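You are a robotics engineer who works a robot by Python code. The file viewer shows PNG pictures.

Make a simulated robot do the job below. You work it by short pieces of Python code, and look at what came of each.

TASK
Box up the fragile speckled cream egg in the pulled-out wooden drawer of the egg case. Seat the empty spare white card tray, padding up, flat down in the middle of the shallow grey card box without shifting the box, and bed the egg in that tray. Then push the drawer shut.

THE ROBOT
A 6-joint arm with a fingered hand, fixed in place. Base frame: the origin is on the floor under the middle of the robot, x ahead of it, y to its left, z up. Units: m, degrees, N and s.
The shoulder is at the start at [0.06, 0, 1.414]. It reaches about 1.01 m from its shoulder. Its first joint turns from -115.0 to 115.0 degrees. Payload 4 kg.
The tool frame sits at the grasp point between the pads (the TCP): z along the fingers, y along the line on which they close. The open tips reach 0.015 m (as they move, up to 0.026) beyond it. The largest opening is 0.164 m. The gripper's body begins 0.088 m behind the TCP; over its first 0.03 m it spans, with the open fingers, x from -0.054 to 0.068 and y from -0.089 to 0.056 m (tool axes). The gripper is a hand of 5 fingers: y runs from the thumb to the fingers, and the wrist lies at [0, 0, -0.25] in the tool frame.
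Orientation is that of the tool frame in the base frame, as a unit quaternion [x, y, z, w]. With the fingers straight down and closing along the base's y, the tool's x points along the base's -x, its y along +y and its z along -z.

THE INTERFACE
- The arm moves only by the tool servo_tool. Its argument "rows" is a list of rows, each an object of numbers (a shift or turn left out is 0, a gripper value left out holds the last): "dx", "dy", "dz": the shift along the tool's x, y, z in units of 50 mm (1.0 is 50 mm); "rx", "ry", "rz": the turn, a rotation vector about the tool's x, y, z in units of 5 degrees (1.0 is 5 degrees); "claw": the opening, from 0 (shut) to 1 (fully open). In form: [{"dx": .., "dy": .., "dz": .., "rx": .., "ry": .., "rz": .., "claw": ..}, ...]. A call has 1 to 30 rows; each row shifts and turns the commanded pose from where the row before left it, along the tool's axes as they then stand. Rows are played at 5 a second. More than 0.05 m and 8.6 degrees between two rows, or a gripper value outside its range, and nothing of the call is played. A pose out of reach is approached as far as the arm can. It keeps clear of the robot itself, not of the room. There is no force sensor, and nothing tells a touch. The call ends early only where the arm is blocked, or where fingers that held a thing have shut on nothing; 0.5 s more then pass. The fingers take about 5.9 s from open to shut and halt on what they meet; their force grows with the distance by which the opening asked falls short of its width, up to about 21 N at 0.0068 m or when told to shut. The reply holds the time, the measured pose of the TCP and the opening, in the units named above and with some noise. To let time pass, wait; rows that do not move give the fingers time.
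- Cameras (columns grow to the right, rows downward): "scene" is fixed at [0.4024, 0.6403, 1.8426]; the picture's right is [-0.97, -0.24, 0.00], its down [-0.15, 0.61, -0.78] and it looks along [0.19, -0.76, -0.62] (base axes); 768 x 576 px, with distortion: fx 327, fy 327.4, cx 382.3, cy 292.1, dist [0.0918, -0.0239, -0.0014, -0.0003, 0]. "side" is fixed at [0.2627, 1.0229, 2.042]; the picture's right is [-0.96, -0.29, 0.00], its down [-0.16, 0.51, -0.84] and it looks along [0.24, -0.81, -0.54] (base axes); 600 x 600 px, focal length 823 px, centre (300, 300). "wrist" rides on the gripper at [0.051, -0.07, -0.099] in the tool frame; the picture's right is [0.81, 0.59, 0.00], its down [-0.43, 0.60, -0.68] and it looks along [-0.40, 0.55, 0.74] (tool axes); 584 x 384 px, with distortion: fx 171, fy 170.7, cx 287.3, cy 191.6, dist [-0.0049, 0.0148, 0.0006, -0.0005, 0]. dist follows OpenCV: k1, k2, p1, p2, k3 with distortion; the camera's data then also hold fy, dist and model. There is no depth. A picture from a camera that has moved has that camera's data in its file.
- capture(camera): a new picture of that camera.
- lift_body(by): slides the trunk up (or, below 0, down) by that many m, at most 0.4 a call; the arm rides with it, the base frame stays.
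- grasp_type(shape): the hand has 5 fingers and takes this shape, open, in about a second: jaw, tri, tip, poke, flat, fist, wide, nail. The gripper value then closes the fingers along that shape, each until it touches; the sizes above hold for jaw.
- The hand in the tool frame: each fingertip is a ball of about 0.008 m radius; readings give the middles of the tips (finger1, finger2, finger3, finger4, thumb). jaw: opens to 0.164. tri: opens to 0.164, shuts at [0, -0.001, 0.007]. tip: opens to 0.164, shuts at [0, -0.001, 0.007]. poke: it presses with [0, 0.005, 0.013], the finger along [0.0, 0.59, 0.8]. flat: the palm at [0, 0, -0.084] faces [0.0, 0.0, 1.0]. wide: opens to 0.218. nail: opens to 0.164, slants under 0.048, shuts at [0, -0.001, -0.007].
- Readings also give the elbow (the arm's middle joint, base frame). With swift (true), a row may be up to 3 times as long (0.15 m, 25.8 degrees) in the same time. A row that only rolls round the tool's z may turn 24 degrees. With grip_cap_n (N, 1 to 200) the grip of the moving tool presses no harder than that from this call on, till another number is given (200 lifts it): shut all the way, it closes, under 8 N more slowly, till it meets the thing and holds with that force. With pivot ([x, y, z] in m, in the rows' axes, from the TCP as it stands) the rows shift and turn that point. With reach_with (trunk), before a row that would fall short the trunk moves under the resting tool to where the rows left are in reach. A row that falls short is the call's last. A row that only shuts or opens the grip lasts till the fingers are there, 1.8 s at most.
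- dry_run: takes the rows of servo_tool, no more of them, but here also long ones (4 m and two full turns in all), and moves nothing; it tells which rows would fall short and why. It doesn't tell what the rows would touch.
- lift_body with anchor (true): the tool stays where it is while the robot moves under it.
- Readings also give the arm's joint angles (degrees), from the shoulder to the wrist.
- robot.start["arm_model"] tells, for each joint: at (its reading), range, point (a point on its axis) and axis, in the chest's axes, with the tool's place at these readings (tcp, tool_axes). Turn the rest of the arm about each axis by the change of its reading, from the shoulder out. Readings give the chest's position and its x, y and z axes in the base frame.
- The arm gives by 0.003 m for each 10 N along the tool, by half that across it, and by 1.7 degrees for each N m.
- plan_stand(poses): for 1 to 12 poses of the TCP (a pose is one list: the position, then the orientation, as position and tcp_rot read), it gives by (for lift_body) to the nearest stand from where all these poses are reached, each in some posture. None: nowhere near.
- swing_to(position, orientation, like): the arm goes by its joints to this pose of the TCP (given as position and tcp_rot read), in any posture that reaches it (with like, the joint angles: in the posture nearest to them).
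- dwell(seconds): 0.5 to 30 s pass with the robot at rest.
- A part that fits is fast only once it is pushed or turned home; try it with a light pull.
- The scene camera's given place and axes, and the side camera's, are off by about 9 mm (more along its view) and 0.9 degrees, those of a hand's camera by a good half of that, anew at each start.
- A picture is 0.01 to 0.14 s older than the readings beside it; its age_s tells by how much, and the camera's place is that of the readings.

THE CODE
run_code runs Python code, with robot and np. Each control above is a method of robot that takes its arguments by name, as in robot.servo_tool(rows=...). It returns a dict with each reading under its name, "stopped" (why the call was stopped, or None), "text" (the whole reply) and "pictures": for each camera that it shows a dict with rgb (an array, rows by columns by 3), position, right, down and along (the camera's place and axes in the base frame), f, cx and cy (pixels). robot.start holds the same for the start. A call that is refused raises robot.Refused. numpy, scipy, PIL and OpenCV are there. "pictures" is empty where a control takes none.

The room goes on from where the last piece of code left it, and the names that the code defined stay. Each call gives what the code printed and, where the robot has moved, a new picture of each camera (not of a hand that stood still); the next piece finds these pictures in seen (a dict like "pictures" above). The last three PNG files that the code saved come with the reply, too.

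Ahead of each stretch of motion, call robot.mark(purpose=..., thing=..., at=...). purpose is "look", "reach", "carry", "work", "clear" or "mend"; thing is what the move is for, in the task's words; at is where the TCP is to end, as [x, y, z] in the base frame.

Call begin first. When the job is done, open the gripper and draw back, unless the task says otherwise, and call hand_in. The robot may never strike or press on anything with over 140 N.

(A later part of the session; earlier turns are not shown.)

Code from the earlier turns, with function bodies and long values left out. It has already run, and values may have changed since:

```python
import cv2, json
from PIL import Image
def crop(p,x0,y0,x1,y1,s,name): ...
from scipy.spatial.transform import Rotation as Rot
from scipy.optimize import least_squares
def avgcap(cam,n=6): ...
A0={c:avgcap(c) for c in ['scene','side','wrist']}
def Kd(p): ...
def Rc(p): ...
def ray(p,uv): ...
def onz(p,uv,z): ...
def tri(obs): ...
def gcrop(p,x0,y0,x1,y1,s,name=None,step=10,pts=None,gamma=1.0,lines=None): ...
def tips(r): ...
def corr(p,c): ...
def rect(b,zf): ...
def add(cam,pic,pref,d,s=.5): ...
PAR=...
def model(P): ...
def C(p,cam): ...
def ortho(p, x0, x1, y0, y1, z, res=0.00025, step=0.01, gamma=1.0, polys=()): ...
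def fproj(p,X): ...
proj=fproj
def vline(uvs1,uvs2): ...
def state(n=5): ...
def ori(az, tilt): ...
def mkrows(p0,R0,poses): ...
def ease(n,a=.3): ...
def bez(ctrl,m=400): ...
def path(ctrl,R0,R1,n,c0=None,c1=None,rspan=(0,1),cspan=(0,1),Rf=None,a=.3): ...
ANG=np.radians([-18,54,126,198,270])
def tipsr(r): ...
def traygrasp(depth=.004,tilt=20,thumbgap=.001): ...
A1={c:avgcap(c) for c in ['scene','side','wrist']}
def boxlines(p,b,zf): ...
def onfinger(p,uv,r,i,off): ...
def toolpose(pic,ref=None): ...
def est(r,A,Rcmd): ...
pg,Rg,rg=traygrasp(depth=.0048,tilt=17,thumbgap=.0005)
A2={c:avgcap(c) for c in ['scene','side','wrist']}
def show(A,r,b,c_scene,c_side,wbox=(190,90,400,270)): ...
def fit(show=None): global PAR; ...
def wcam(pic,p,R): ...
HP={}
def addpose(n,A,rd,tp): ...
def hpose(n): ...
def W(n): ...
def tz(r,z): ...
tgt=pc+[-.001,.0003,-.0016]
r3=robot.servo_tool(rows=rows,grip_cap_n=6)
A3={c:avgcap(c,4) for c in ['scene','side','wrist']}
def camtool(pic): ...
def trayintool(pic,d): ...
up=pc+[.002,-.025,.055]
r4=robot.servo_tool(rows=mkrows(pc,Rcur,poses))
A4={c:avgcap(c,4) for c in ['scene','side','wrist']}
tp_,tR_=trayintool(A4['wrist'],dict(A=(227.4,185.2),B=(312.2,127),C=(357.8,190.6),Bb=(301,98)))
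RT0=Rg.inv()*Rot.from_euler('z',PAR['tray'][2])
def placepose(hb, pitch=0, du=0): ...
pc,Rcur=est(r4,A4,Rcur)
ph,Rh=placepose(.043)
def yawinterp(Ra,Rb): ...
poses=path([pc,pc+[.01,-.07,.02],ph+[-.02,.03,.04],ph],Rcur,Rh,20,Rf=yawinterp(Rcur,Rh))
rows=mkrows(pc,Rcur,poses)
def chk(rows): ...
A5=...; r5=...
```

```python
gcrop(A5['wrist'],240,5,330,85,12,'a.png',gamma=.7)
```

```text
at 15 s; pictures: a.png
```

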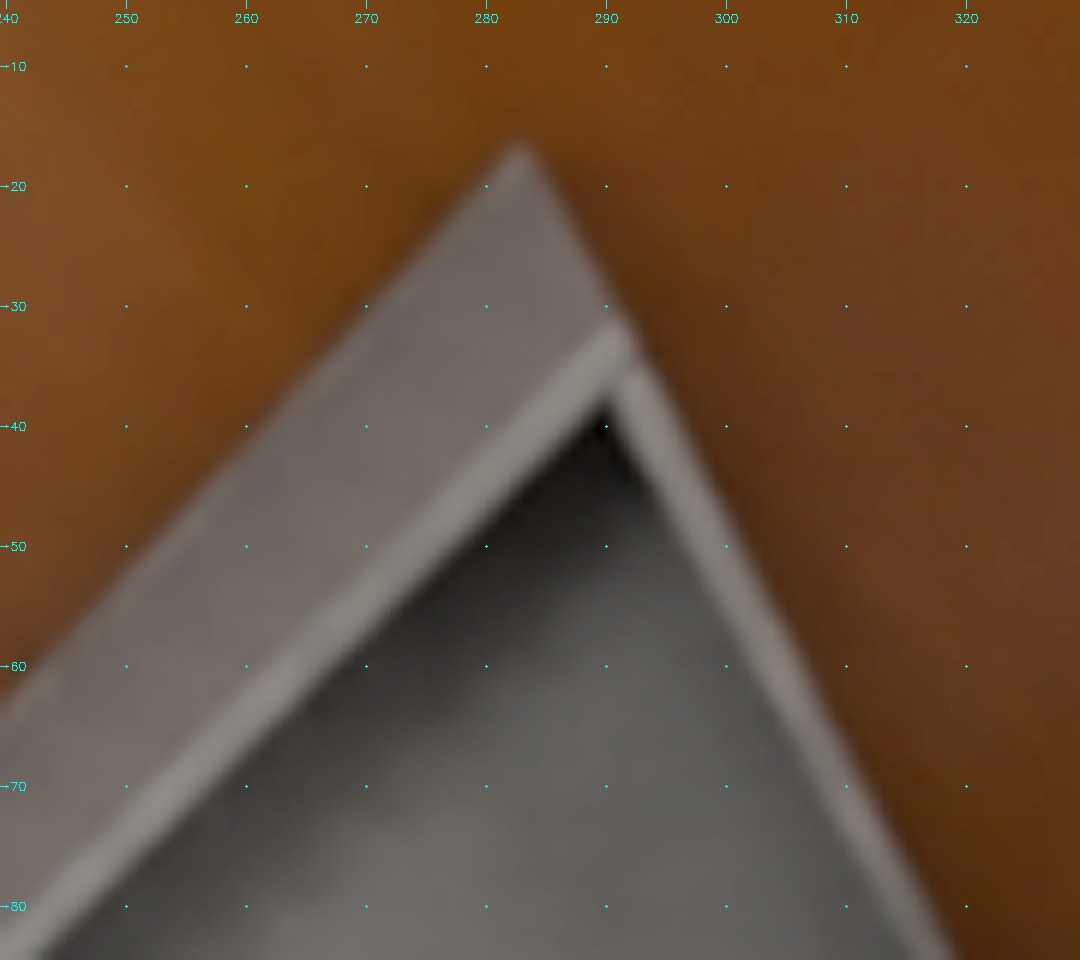

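```python
TH=np.mean([r3['fingertips'],r4['fingertips'],r5['fingertips']],0);print(TH)
addpose('h4',A4,r4,TH);addpose('h5',A5,r5,TH)
PAR['held']=np.array([-.0003,.0055,.0404,.013,.002,.008])
HELD=['h4','h5']
_model=model
def model(P):
    o=_model(P);t=rect([0,0,0,*P['tray'][3:]],0)
    for n in HELD:
        rd=HP[n][1];p=np.array(rd['position'])+P[n][:3];R=Rot.from_rotvec(P[n][3:])*Rot.from_quat(rd['tcp_rot'])
        X=p+R.apply(P['held'][:3]+(RT0*Rot.from_rotvec(P['held'][3:])).apply(list(t.values())))
        for k,v in zip(t,X): o[n+k]=v
    return o
add('wrist',A4['wrist'],'h4',dict(A=(227.4,185.2),B=(312.2,127),C=(357.8,190.6),Bb=(301,98)))
add('scene',A4['scene'],'h4',dict(A=(279.5,343.8),B=(315.3,348),C=(296.3,389.7),D=(256.2,383.8),Cb=(299.3,400.5),Db=(260.5,395.3)))
add('side',A4['side'],'h4',dict(A=(145.2,379.2),B=(197.5,386.5),C=(172.2,434),D=(116.2,425.3),Cb=(174.3,453.8),Db=(118.7,444.8)))
add('wrist',A5['wrist'],'h5',dict(A=(227.8,185.4),B=(312,127.3),C=(357.6,190.7),Bb=(301,98.4)))
add('scene',A5['scene'],'h5',dict(B=(299.7,285),Bb=(301.8,295.8),C=(272.3,273.8),Cb=(274,283)),.7)
add('side',A5['side'],'h5',dict(B=(170,303.3),Bb=(171.6,322),C=(126,287),Cb=(127.6,303.3),A=(201.5,284)),.7)
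add('wrist',A5['wrist'],'box',dict(Cb=(283,15.7),C=(291,30.5),D=(359.2,162.3),Bb=(194.3,112.7)),.5)
fit()
zf=PAR['zf'][0];print('wall',onz(W('h5'),(290,37.3),zf+PAR['box'][5])-onz(W('h5'),(291,30.5),zf+PAR['box'][5]))
# box inner floor height
sd_=C(A0['side'],'side');b=PAR['box'].copy();b[3:5]-=.005
X=rect(b,zf)['Ab'];print([(h,proj(sd_,X+[0,0,h])[0]) for h in [0,.002,.004]])
```

```text
[[ 0.0427 -0.0134  0.0064]
 [ 0.023   0.0318  0.006 ]
 [-0.023   0.032   0.0057]
 [-0.0422 -0.0122  0.0063]
 [-0.0006 -0.0422  0.0058]]
scene [-0.0006 -0.0047 -0.003   0.0044 -0.0087 -0.0011] +- [0.0019 0.002  0.0015 0.0025 0.0023 0.002 ]
side [-0.0034  0.0057  0.0058  0.004  -0.0006 -0.0025] +- [0.0025 0.0025 0.0024 0.002  0.002  0.0018]
wrist [-0.0032  0.0014  0.002   0.0015 -0.0037  0.0018] +- [0.0004 0.0004 0.0004 0.0022 0.0023 0.0022]
zf [1.2856] +- [0.0006]
box [ 0.7949  0.022  -0.3132  0.1492  0.1002  0.0286] +- [0.0006 0.0005 0.003  0.0007 0.0005 0.0005]
tray [0.6654 0.3292 0.0777 0.072  0.0933 0.0315] +- [0.0004 0.0005 0.0037 0.0003 0.0004 0.0003]
egg [0.485  0.082  1.3074] +- [0.0008 0.0014 0.0012]
dr [ 0.4021  0.0904 -0.0027  0.618   1.3716  0.0136  0.0114  1.2797] +- [0.0006 0.0006 0.0016 0.0013 0.0009 0.0005 0.0006 0.0016]
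h0 [-0.0003  0.0002 -0.0001  0.0009 -0.0005 -0.0005] +- [0.0004 0.0004 0.0004 0.0017 0.0018 0.0017]
h1 [ 0.0004  0.0002 -0.001  -0.0007 -0.0002 -0.0003] +- [0.0003 0.0003 0.0004 0.0018 0.0018 0.0018]
h2 [ 0.0005  0.0001  0.0003 -0.0003 -0.0001  0.0005] +- [0.0003 0.0004 0.0004 0.0018 0.0019 0.0019]
h4 [ 0.0002 -0.0005  0.0003 -0.0006  0.0002 -0.0003] +- [0.0004 0.0004 0.0004 0.0019 0.0019 0.0019]
h5 [-0.0008  0.0002  0.      0.0013 -0.0006  0.0013] +- [0.0005 0.0004 0.0004 0.002  0.0019 0.002 ]
held [-0.      0.0047  0.0395  0.006  -0.0004  0.0023] +- [0.0003 0.0004 0.0006 0.0044 0.0047 0.0031]
cost 67.91576724848471 309
wrist t1_4 [1.5 0.8]
wrist t2_4 [1.8 2. ]
wall [ 0.0013 -0.0026  0.    ]
[(0, array([154.8679, 298.4937])), (0.002, array([154.7598, 297.5019])), (0.004, array([154.6516, 296.5085]))]
at 15 s; pictures: none, as the robot has not moved
```

```python
tp_,tR_=PAR['held'][:3],RT0*Rot.from_rotvec(PAR['held'][3:])
def fingerpts(tp,extra=0):
    out=[]
    for i in range(5):
        e=np.array([np.cos(ANG[i]),np.sin(ANG[i]),0]);t=tp[i]+e*extra
        d=e*np.sin(np.radians(42))-np.array([0,0,1])*np.cos(np.radians(42))
        out.append(np.array([t+d*s for s in np.linspace(0,.022,12)]))
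    return out
def rimclear(p,R,extra=0):
    b=PAR['box'];Rb=Rot.from_euler('z',b[2]).inv();res=[]
    for F in fingerpts(TH,extra):
        X=Rb.apply(p+R.apply(F)-[b[0],b[1],PAR['zf'][0]]);dz=np.maximum(X[:,2]-b[5],0)
        dx=np.maximum(np.abs(np.abs(X[:,0])-(b[3]/2-.001))-.001,0);dy=np.maximum(np.abs(np.abs(X[:,1])-(b[4]/2-.001))-.001,0)
        res.append(np.hypot(np.minimum(dx,dy),dz).min()-.008)
    return np.round(np.array(res)*1000,1)
print('tips in tray',tR_.inv().apply(TH-tp_))
for hb,pitch in [(.002,0),(.006,0),(.008,0),(.005,3),(.006,4),(.0065,5),(.007,5)]:
    p,R=placepose(hb,pitch,.001)
    print(hb,pitch,'far/near edge over floor',np.round(1000*(hb-.002+np.array([-1,1])*.0466*np.sin(np.radians(pitch))),1),rimclear(p,R),rimclear(p,R,.005))
```

```text
tips in tray [[-0.0428 -0.0266  0.0266]
 [-0.023   0.0165  0.0399]
 [ 0.023   0.0164  0.0402]
 [ 0.042  -0.0259  0.0269]
 [ 0.0003 -0.0545  0.0189]]
0.002 0 far/near edge over floor [0. 0.] [-4.2 20.5 20.5 -3.4 -4.6] [-7.5 18.5 18.6 -6.8 -7.8]
0.006 0 far/near edge over floor [4. 4.] [-1.4 22.5 22.7 -0.6 -1.2] [-4.4 20.9 21.  -3.9 -4.8]
0.008 0 far/near edge over floor [6. 6.] [-0.  23.7 23.8  0.8  0.5] [-2.4 22.2 22.4 -1.9 -3.2]
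0.005 3 far/near edge over floor [0.6 5.4] [-1.2 21.5 21.6 -0.3  1.8] [-4.  19.6 19.7 -3.5 -1.9]
0.006 4 far/near edge over floor [0.7 7.3] [-0.2 21.9 22.   0.6  3.9] [-2.5 20.  20.1 -2.1  0.2]
0.0065 5 far/near edge over floor [0.4 8.6] [ 0.5 21.9 22.   1.3  5.6] [-1.6 20.  20.1 -1.2  1.9]
0.007 5 far/near edge over floor [0.9 9.1] [ 0.9 22.2 22.3  1.7  6. ] [-1.1 20.3 20.4 -0.7  2.3]
at 15 s; pictures: none, as the robot has not moved
```

```python
pc,Rcur=hpose('h5')
pp,Rp=placepose(.0068,5.3,.0005)
poses=path([pc,pp+[0,0,.015],pp],Rcur,Rp,9,a=.45)
r6=robot.servo_tool(rows=mkrows(pc,Rcur,poses));print(r6['text']);print(pp,Rp.as_quat())
A6={c:avgcap(c,5) for c in ['scene','side','wrist']}
show(A6,r6,[PAR['box']],(298,280),(165,300),(190,70,400,250));print(est(r6,A6,Rp)[0],rimclear(*est(r6,A6,Rp)))
```

```text
time: 17.8
position: [0.7841, 0.0268, 1.3284]
tcp_rot: [0.806, 0.583, 0.058, 0.084]
opening: 0.0714
shape: jaw
fingertips: [[0.0438, -0.0132, 0.0074], [0.0227, 0.0325, 0.0055], [-0.0228, 0.0318, 0.0059], [-0.042, -0.0119, 0.0064], [-0.0008, -0.0417, 0.0057]]
joint angles: [-3.5, 44.1, 0.0, 60.5, -5.0, 64.7, 23.4]
elbow: [0.3324, 0.0154, 1.6421]
joints allow a turn about the tool's z of: [150.0, -190.0]
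trunk travel left (down, up): [-0.942, 0.048]
chest position: [0.0032, 0.001, 1.4143]
chest axes: [[1.0, 0.0, -0.0022], [0.0, 1.0, -0.001], [0.0022, 0.001, 1.0]]
[0.7836 0.0257 1.3303] [0.8062 0.5833 0.058  0.0802]
[0.7838 0.0266 1.3292] [-0.6 20.8 22.4  1.5  4.9]
at 18 s; pictures: scene, wrist, side, a.png, b.png
```

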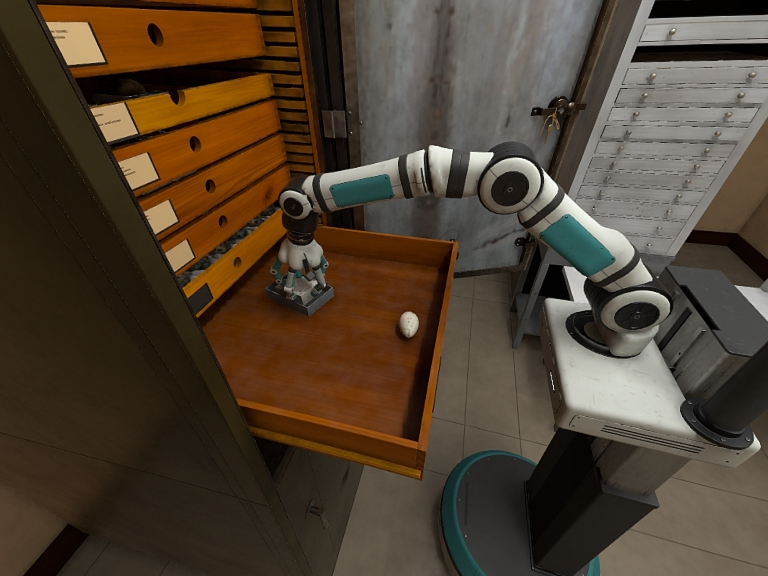

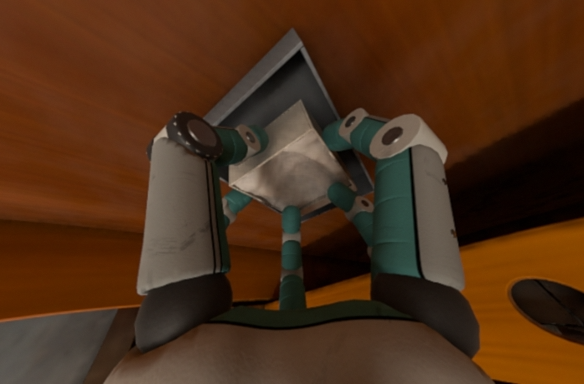

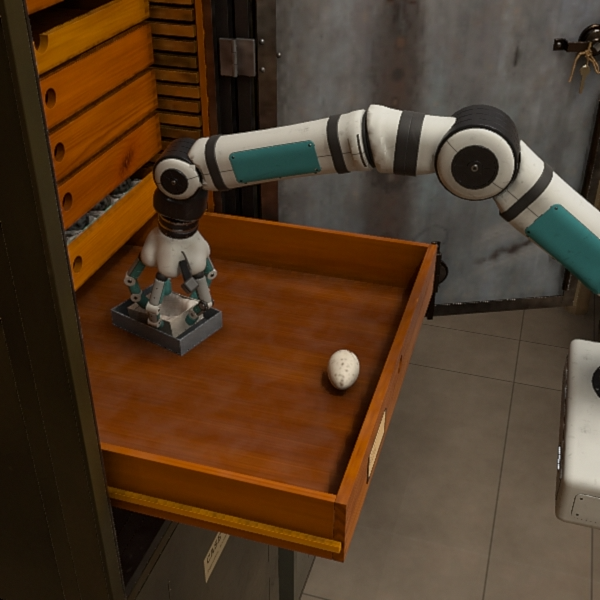

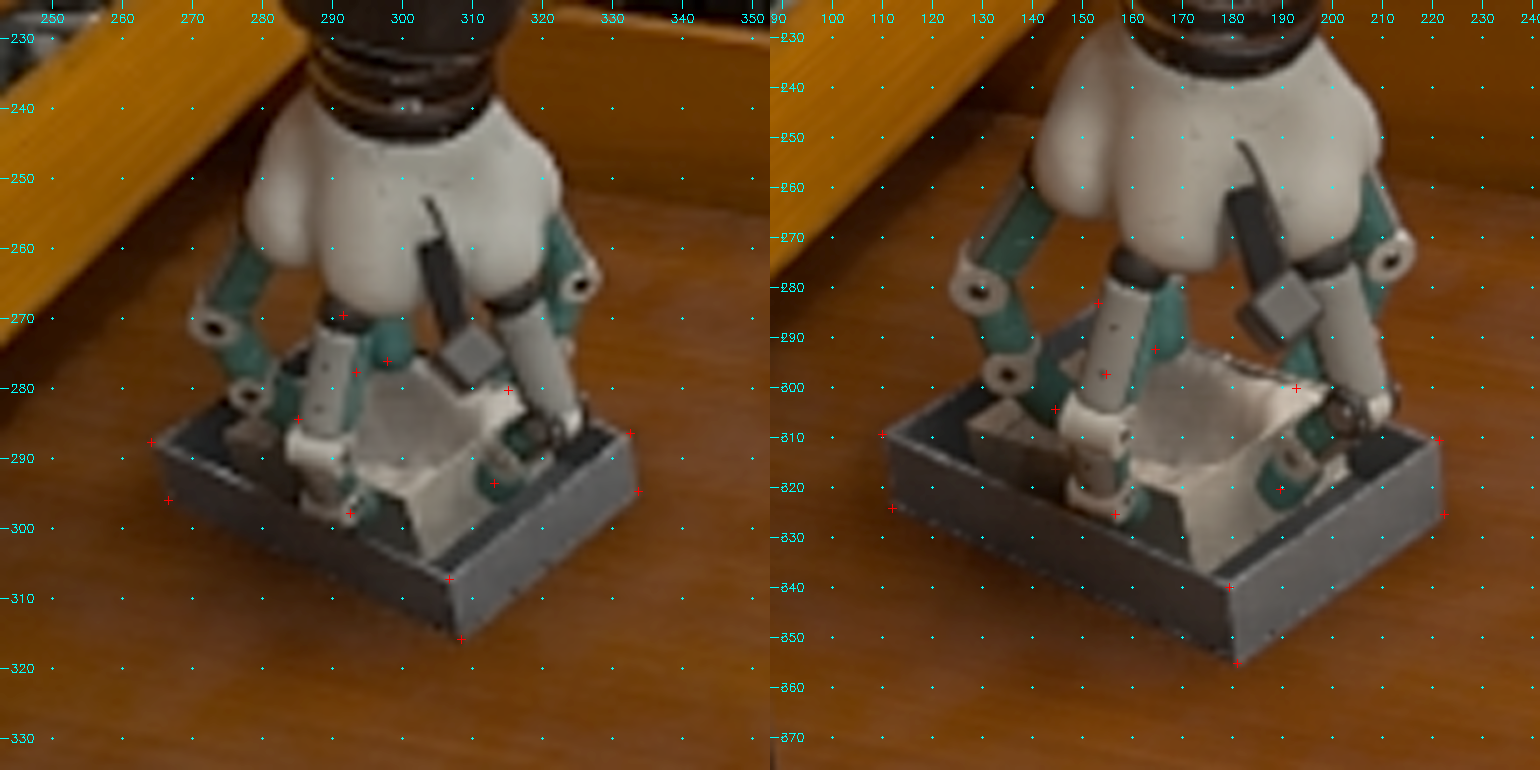

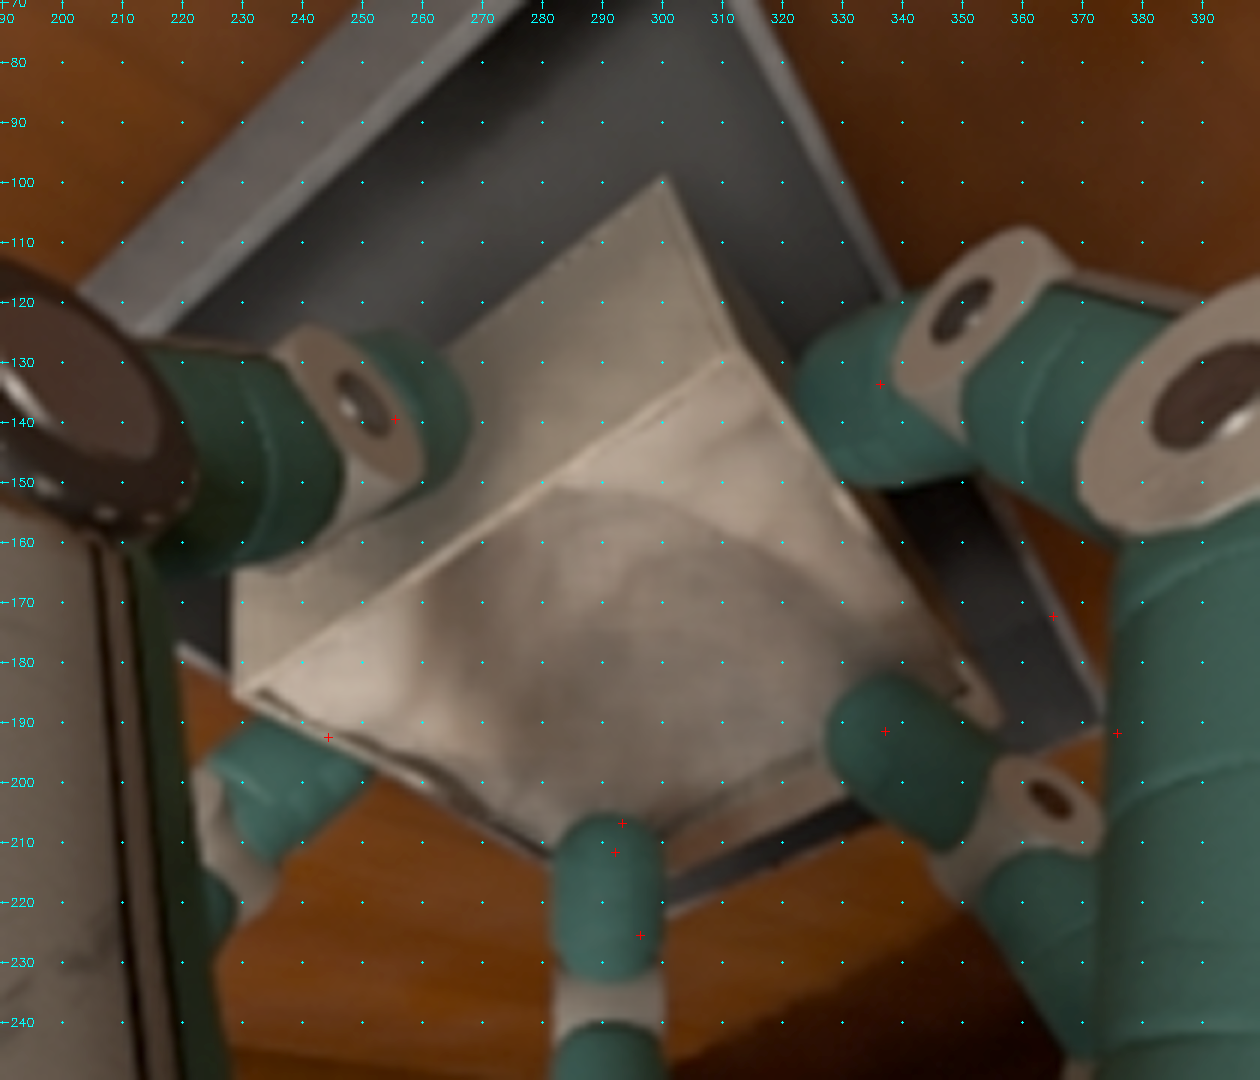

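```python
pc,Rcur=est(r6,A6,Rp)
robot.mark(purpose='clear',thing='spare white card tray',at=[float(v) for v in pc+[-.01,0,.06]])
poses=[(pc+[0,0,z],Rcur,c) for z,c in [(.0003,.45),(.0009,.47),(.0018,.49),(.0025,.49)]]
r7=robot.servo_tool(rows=mkrows(pc,Rcur,poses));print(r7['text'])
A7={c:avgcap(c,5) for c in ['scene','side','wrist']}
show(A7,r7,[PAR['box']],(298,280),(165,300),(190,70,400,250))
# egg outline fit
def outline(p,c,rad):
    im=cv2.resize(p['rgb'][c[1]-rad:c[1]+rad,c[0]-rad:c[0]+rad],None,fx=8,fy=8,interpolation=cv2.INTER_CUBIC).astype(float)
    m=((im[...,2]>0.52*im[...,0])&(im[...,2]>45)).astype(np.uint8)
    n,l=cv2.connectedComponents(m);m=(l==l[rad*8,rad*8]).astype(np.uint8)
    k=max(cv2.findContours(m,0,1)[0],key=len)[:,0]
    return (k+.5)/8-.5+[c[0]-rad,c[1]-rad]
O={'scene':outline(A0['scene'],(408,324),18),'side':outline(A0['side'],(343,369),26)}
def eggpts(x):
    cx,cy,cz,az,el,a,b,k=x
    t,f=np.meshgrid(np.linspace(0,np.pi,60),np.linspace(0,2*np.pi,60));s=np.cos(t);r=b*np.sin(t)*(1-k*s)
    X=np.stack([a*s,r*np.cos(f),r*np.sin(f)],-1).reshape(-1,3)
    return Rot.from_euler('yz',[-el,az]).apply(X)+[cx,cy,cz]
D=np.array([[np.cos(a),np.sin(a)] for a in np.linspace(0,2*np.pi,36,endpoint=False)])
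def er(x):
    X=eggpts(x);r=[]
    for c in O: r+=list((proj(C(A0[c],c),X)@D.T).max(0)-(O[c]@D.T).max(0))
    return np.r_[r,(X[:,2].min()-PAR['zf'][0])/.0002,(x[4]+.08)/.1,(x[7]-.1)/.1]
s=least_squares(er,[.485,.082,1.31,1.7,0,.034,.024,.1],x_scale=[.01,.01,.01,1,1,.01,.01,1]);EG=s.x;print(EG,np.degrees(EG[3:5]),np.abs(s.fun).max())
hull=lambda p,X:(lambda h:np.vstack([h,h[:1]]))(cv2.convexHull(proj(p,X).astype(np.float32))[:,0])
X=eggpts(EG)
Image.fromarray(np.hstack([gcrop(A0['scene'],383,299,433,349,9,lines=[hull(C(A0['scene'],'scene'),X)],gamma=.7),gcrop(A0['side'],318,344,368,394,9,lines=[hull(C(A0['side'],'side'),X)],gamma=.7),gcrop(A0['wrist'],344,192,394,242,9,lines=[hull(W('h0'),X)],gamma=.7)])).save('c.png')
```

```text
time: 19.1
position: [0.7829, 0.0264, 1.3317]
tcp_rot: [0.806, 0.583, 0.058, 0.084]
opening: 0.0809
shape: jaw
fingertips: [[0.0464, -0.0154, 0.0064], [0.0278, 0.0383, 0.0051], [-0.028, 0.039, 0.006], [-0.046, -0.0146, 0.0067], [0.0, -0.0477, 0.0062]]
joint angles: [-3.5, 43.9, 0.0, 60.4, -5.0, 64.9, 23.4]
elbow: [0.3299, 0.016, 1.6414]
joints allow a turn about the tool's z of: [140.0, -190.0]
trunk travel left (down, up): [-0.942, 0.048]
chest position: [0.0032, 0.0011, 1.4143]
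chest axes: [[1.0, 0.0, -0.0022], [0.0, 1.0, -0.001], [0.0022, 0.001, 1.0]]
[ 0.4839  0.0828  1.3078  1.8036 -0.0702  0.0355  0.0221  0.2044] [103.3367  -4.0227] 1.0435786779197533
at 19 s; pictures: scene, wrist, side, a.png, b.png, c.png
```

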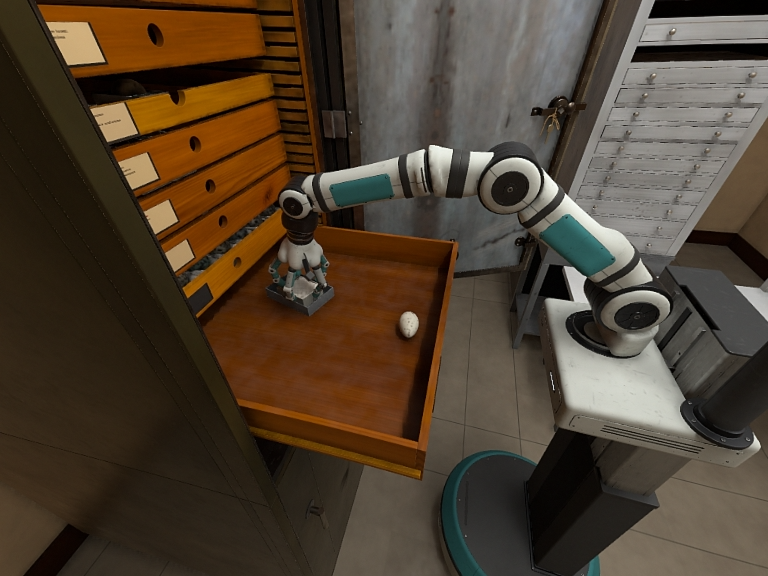

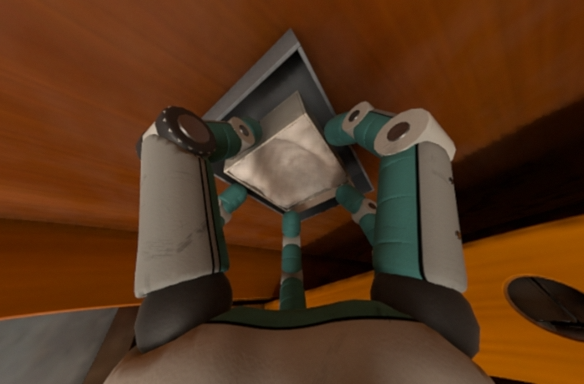

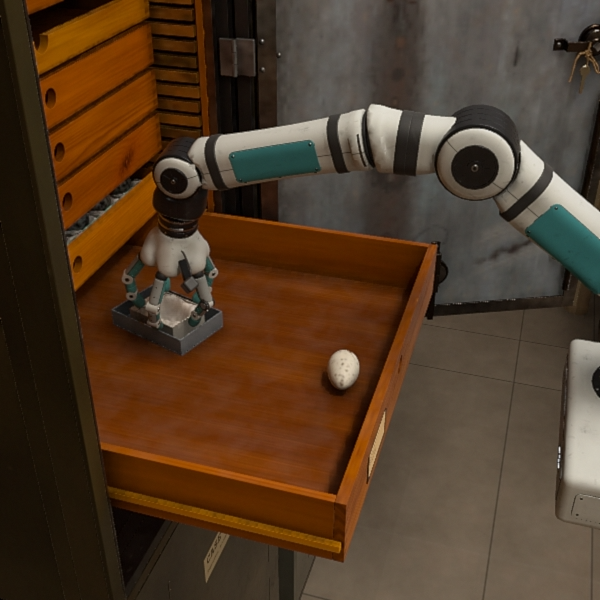

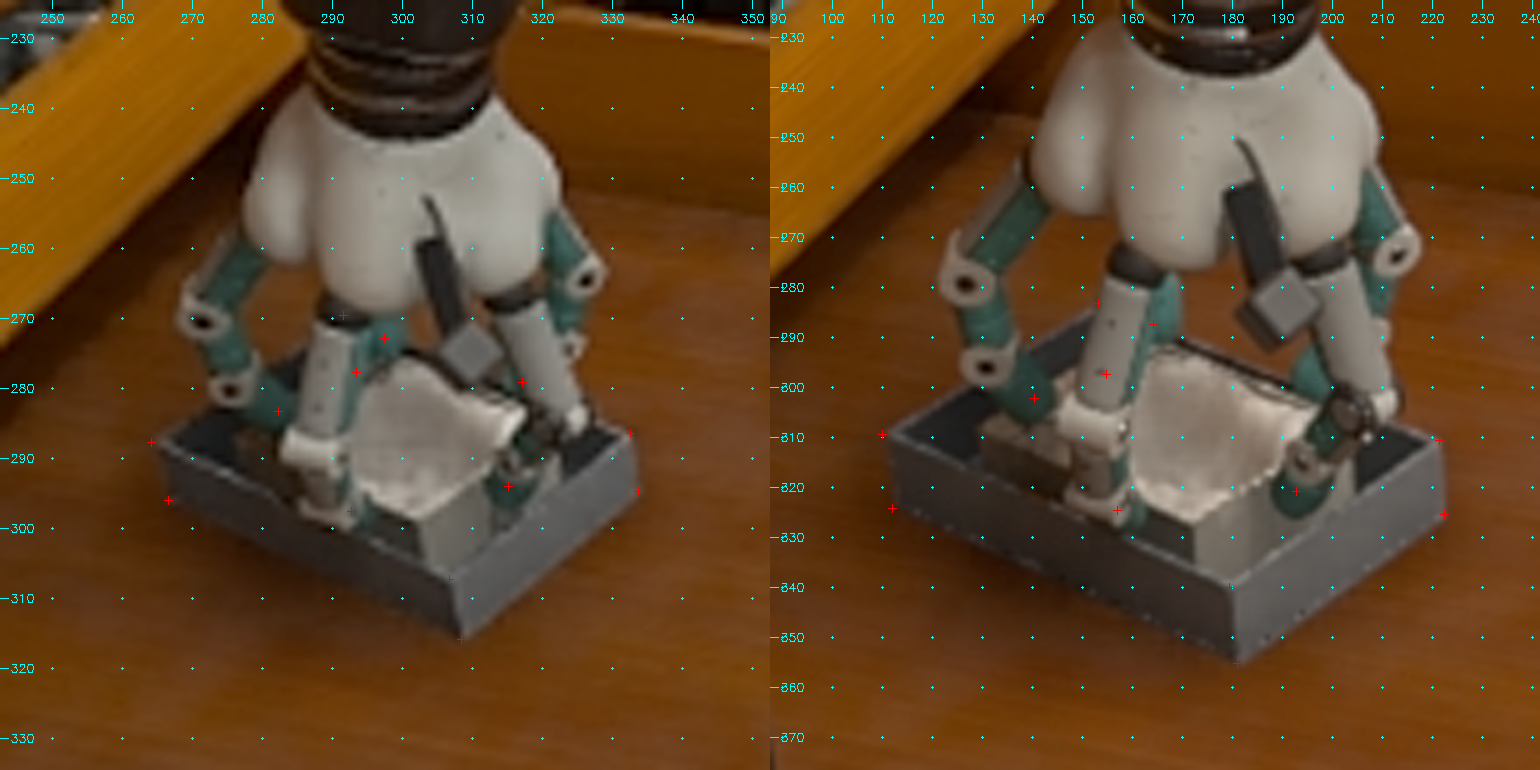

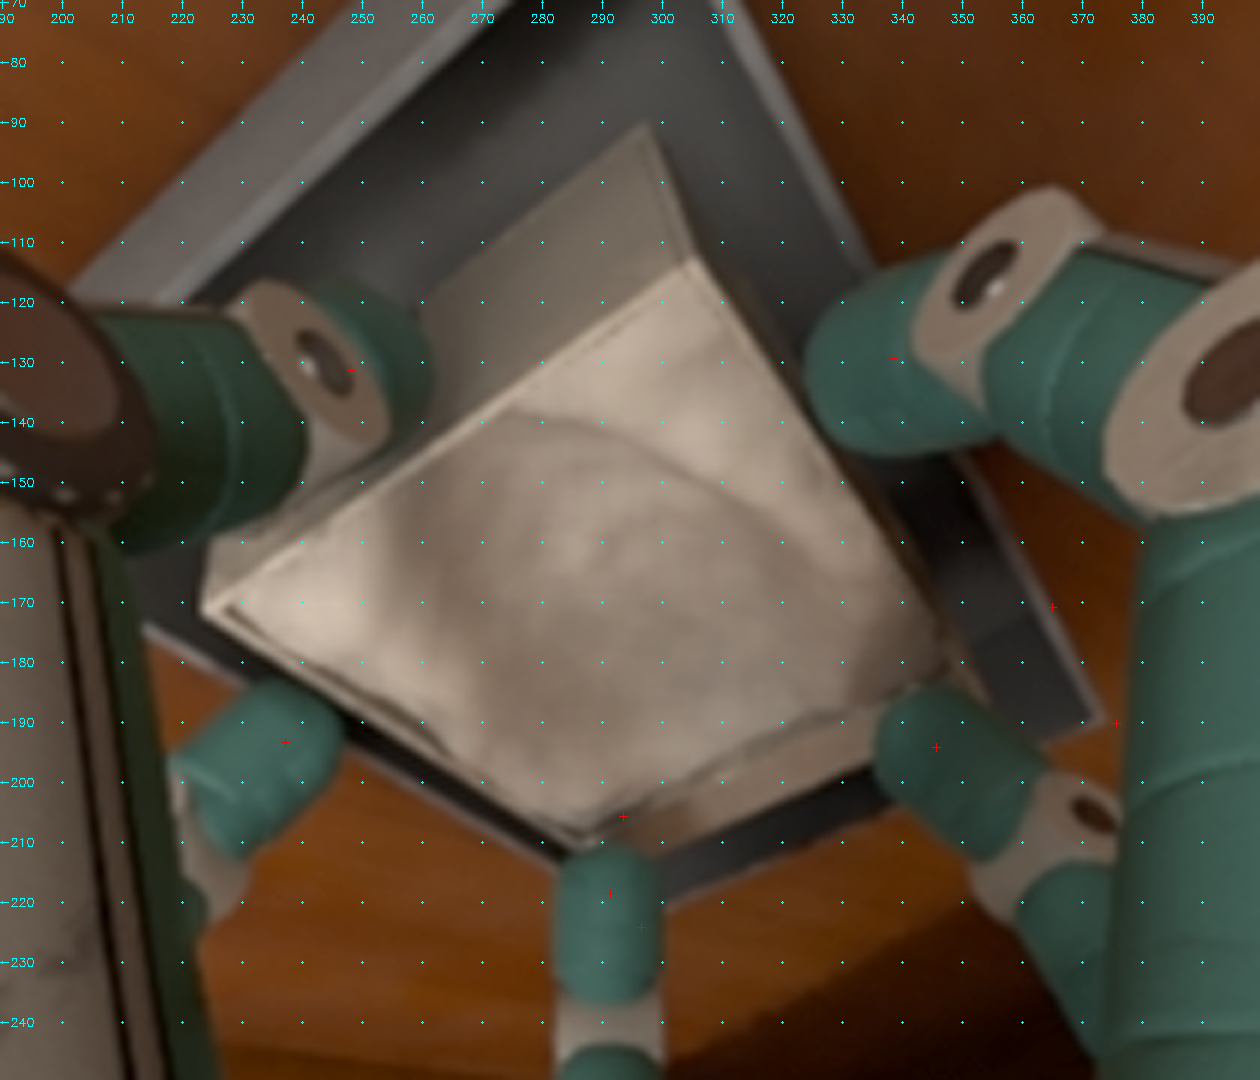

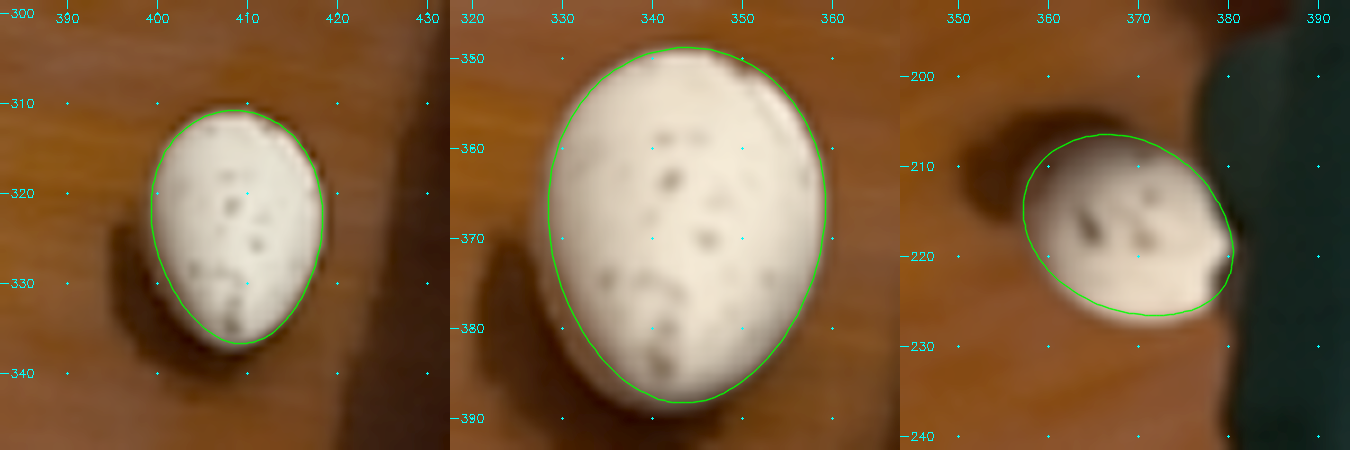

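```python
addpose('h7',A7,r7,tz(.048,.006))
p7=W('h7');zf=PAR['zf'][0]
for k,uv in dict(A=(222.5,171.5),B=(305.3,111.8)).items(): print(k,onz(p7,uv,zf+.0335))
print('Bb',onz(p7,(297.6,89.5),zf+.002))
b=PAR['box'];TS=np.array([b[0],b[1],b[2]-np.pi/2,*PAR['tray'][3:]]);print({k:v for k,v in rect(TS,zf+.002).items() if k in 'AB'})
def trayview(p,t,z0,h,res=.00025):
    us=np.arange(.05,-.05,-res);vs=np.arange(-.04,.04,res);U,V=np.meshgrid(us,vs,indexing='ij')
    H=h(V,U) if callable(h) else np.full(U.shape,h)
    X=Rot.from_euler('z',t[2]).apply(np.stack([V.ravel(),U.ravel(),H.ravel()],1))+[t[0],t[1],z0]
    uv=proj(p,X).reshape(*U.shape,2).astype(np.float32)
    return cv2.remap(p['rgb'].astype(np.float32).mean(2),uv[...,0],uv[...,1],cv2.INTER_CUBIC)
views=[W('h1'),W('h2'),C(A0['scene'],'scene'),C(A0['side'],'side')]
def hp(g): 
    g=np.log(g+5);return cv2.GaussianBlur(g,(0,0),2)-cv2.GaussianBlur(g,(0,0),14)
rowsI=[]
for h in [.008,.016,.024]:
    rowsI.append(np.hstack([np.clip(128+2500*hp(trayview(p,PAR['tray'],zf,h)),0,255) for p in views]))
Image.fromarray(np.vstack(rowsI).astype(np.uint8)).save('a.png')
def enh(p,x0,y0,x1,y1,s,lo,hi):
    g=np.clip((p['rgb'].astype(float).mean(2)-lo)/(hi-lo),0,1)*255
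    return gcrop(np.repeat(g.astype(np.uint8)[...,None],3,2),x0,y0,x1,y1,s)
Image.fromarray(np.hstack([enh(A1['wrist'],245,90,340,180,7,130,230),enh(A2['wrist'],230,115,360,220,6,110,210)])).save('b.png')
Image.fromarray(np.hstack([enh(A0['scene'],258,362,322,420,10,160,235),enh(A0['side'],125,412,205,470,10,170,245)])).save('c.png')
```

```text
A [0.737  0.0031 1.3191]
B [0.76   0.0716 1.3191]
Bb [0.7605 0.0715 1.2876]
{'A': array([0.7394, 0.0021, 1.3192]), 'B': array([0.7616, 0.0706, 1.3192])}
at 19 s; pictures: a.png, b.png, c.png
```

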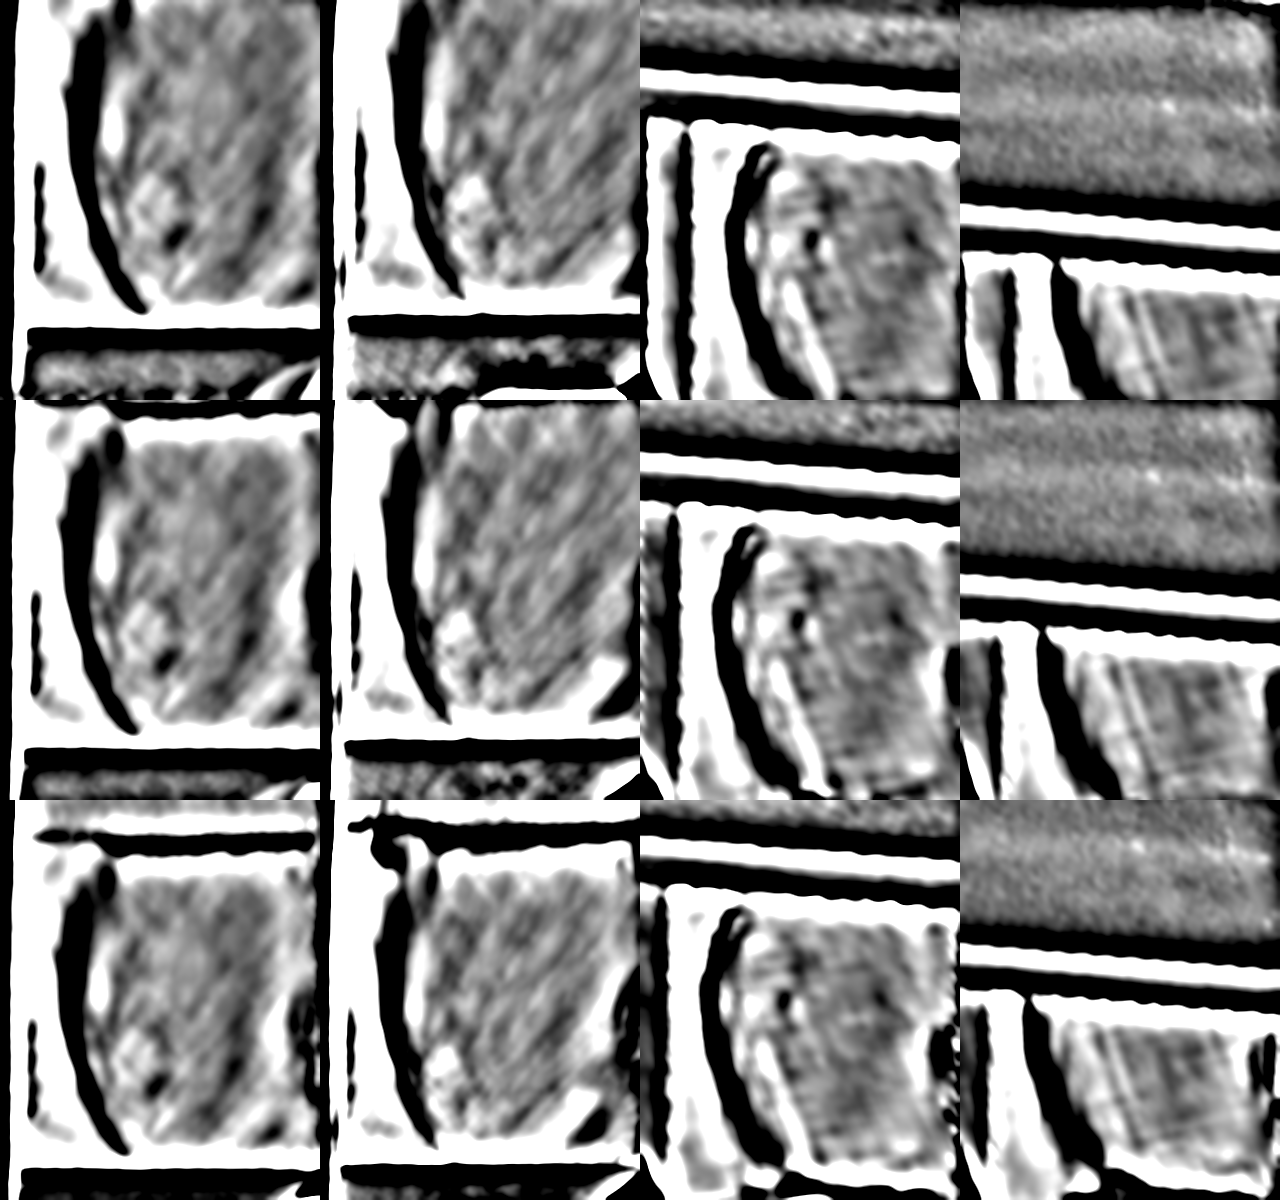

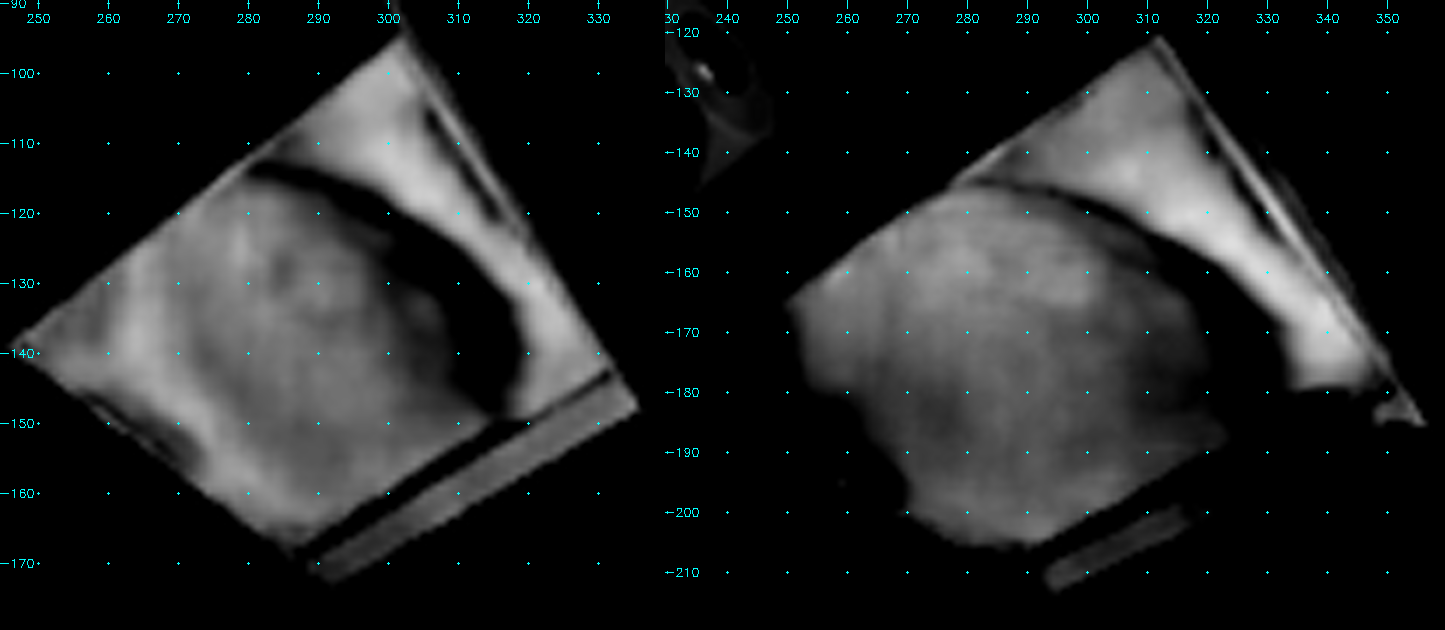

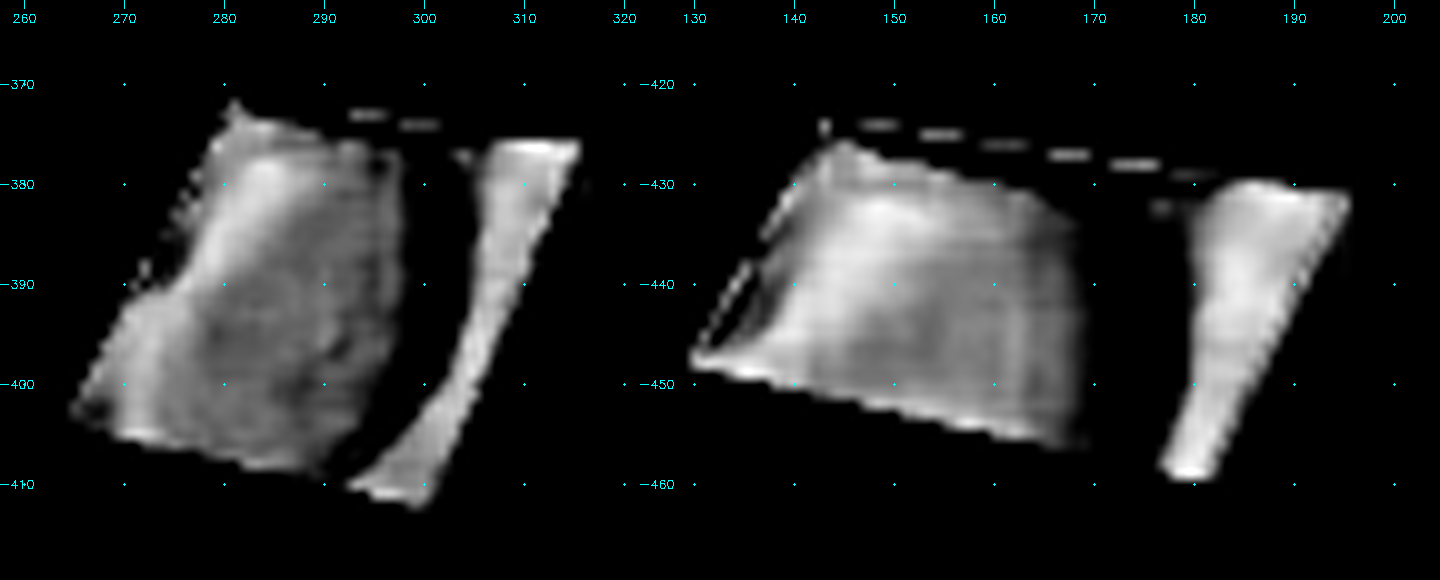

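```python
print(tri([(W('h1'),(285,127.5)),(C(A0['scene'],'scene'),(291.3,396))]))
pc,Rcur=est(r7,A7,Rp)
az=101;ue=np.array([np.cos(np.radians(az)),np.sin(np.radians(az)),0])
Re=ori(az,0);pe=np.array([.4845,.0828,1.320])-.004*ue
pre=pe+[0,0,.05]
poses=path([pc,pc+[0,0,.06],pc+[0,0,.09],pc+[-.05,0,.11],pre+[.0,0,.06],pre],Rcur,Re,22,rspan=(.09,1),Rf=yawinterp(Rcur,Re),a=.25)
print(np.array([q for q,_,_ in poses[:8]]))
rows=mkrows(pc,Rcur,poses)
if chk(rows):
    robot.mark(purpose='reach',thing='speckled cream egg',at=[float(v) for v in pe])
    r8=robot.servo_tool(rows=rows);print(r8['text'])
    A8={c:avgcap(c,5) for c in ['scene','side','wrist']}
    addpose('h8',A8,r8,tz(.048,.006))
    gcrop(A8['wrist'],220,70,360,200,8,'b.png',lines=[hull(W('h8'),eggpts(EG))],gamma=.8)
    Image.fromarray(np.hstack([gcrop(A8['scene'],255,260,345,325,9,gamma=.8),gcrop(A8['side'],100,265,235,382,5,gamma=.8)])).save('a.png')
```

```text
(array([0.6692, 0.319 , 1.294 ]), [array([-0.1,  0.2]), array([0.1, 0. ])])
[[0.7833 0.026  1.3338]
 [0.7833 0.026  1.3401]
 [0.7832 0.0261 1.3505]
 [0.7822 0.0261 1.3651]
 [0.7779 0.0265 1.3833]
 [0.7642 0.0281 1.4014]
 [0.7443 0.0309 1.4122]
 [0.7224 0.0342 1.4183]]
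max step 22.966410776153552 mm 7.954410161890508 deg
every row is in reach
fingertips at the last pose, as now bent (base frame): [[0.444, 0.056, 1.366], [0.451, 0.113, 1.366], [0.506, 0.123, 1.366], [0.534, 0.074, 1.365], [0.495, 0.033, 1.366]]
time: 23.8
position: [0.4861, 0.0796, 1.3722]
tcp_rot: [-0.094, 0.996, -0.001, -0.004]
opening: 0.0809
shape: jaw
fingertips: [[0.0464, -0.0154, 0.0064], [0.0278, 0.0383, 0.0051], [-0.028, 0.039, 0.006], [-0.046, -0.0146, 0.0067], [0.0, -0.0477, 0.0062]]
joint angles: [-10.4, 2.2, 0.0, 113.9, 0.1, 64.3, -90.4]
elbow: [0.1117, 0.0091, 1.7625]
joints allow a turn about the tool's z of: [260.0, -80.0]
trunk travel left (down, up): [-0.942, 0.048]
chest position: [0.0007, 0.0013, 1.4129]
chest axes: [[1.0, 0.0, -0.001], [0.0, 1.0, -0.0011], [0.001, 0.0011, 1.0]]
at 24 s; pictures: scene, wrist, side, b.png, a.png
```

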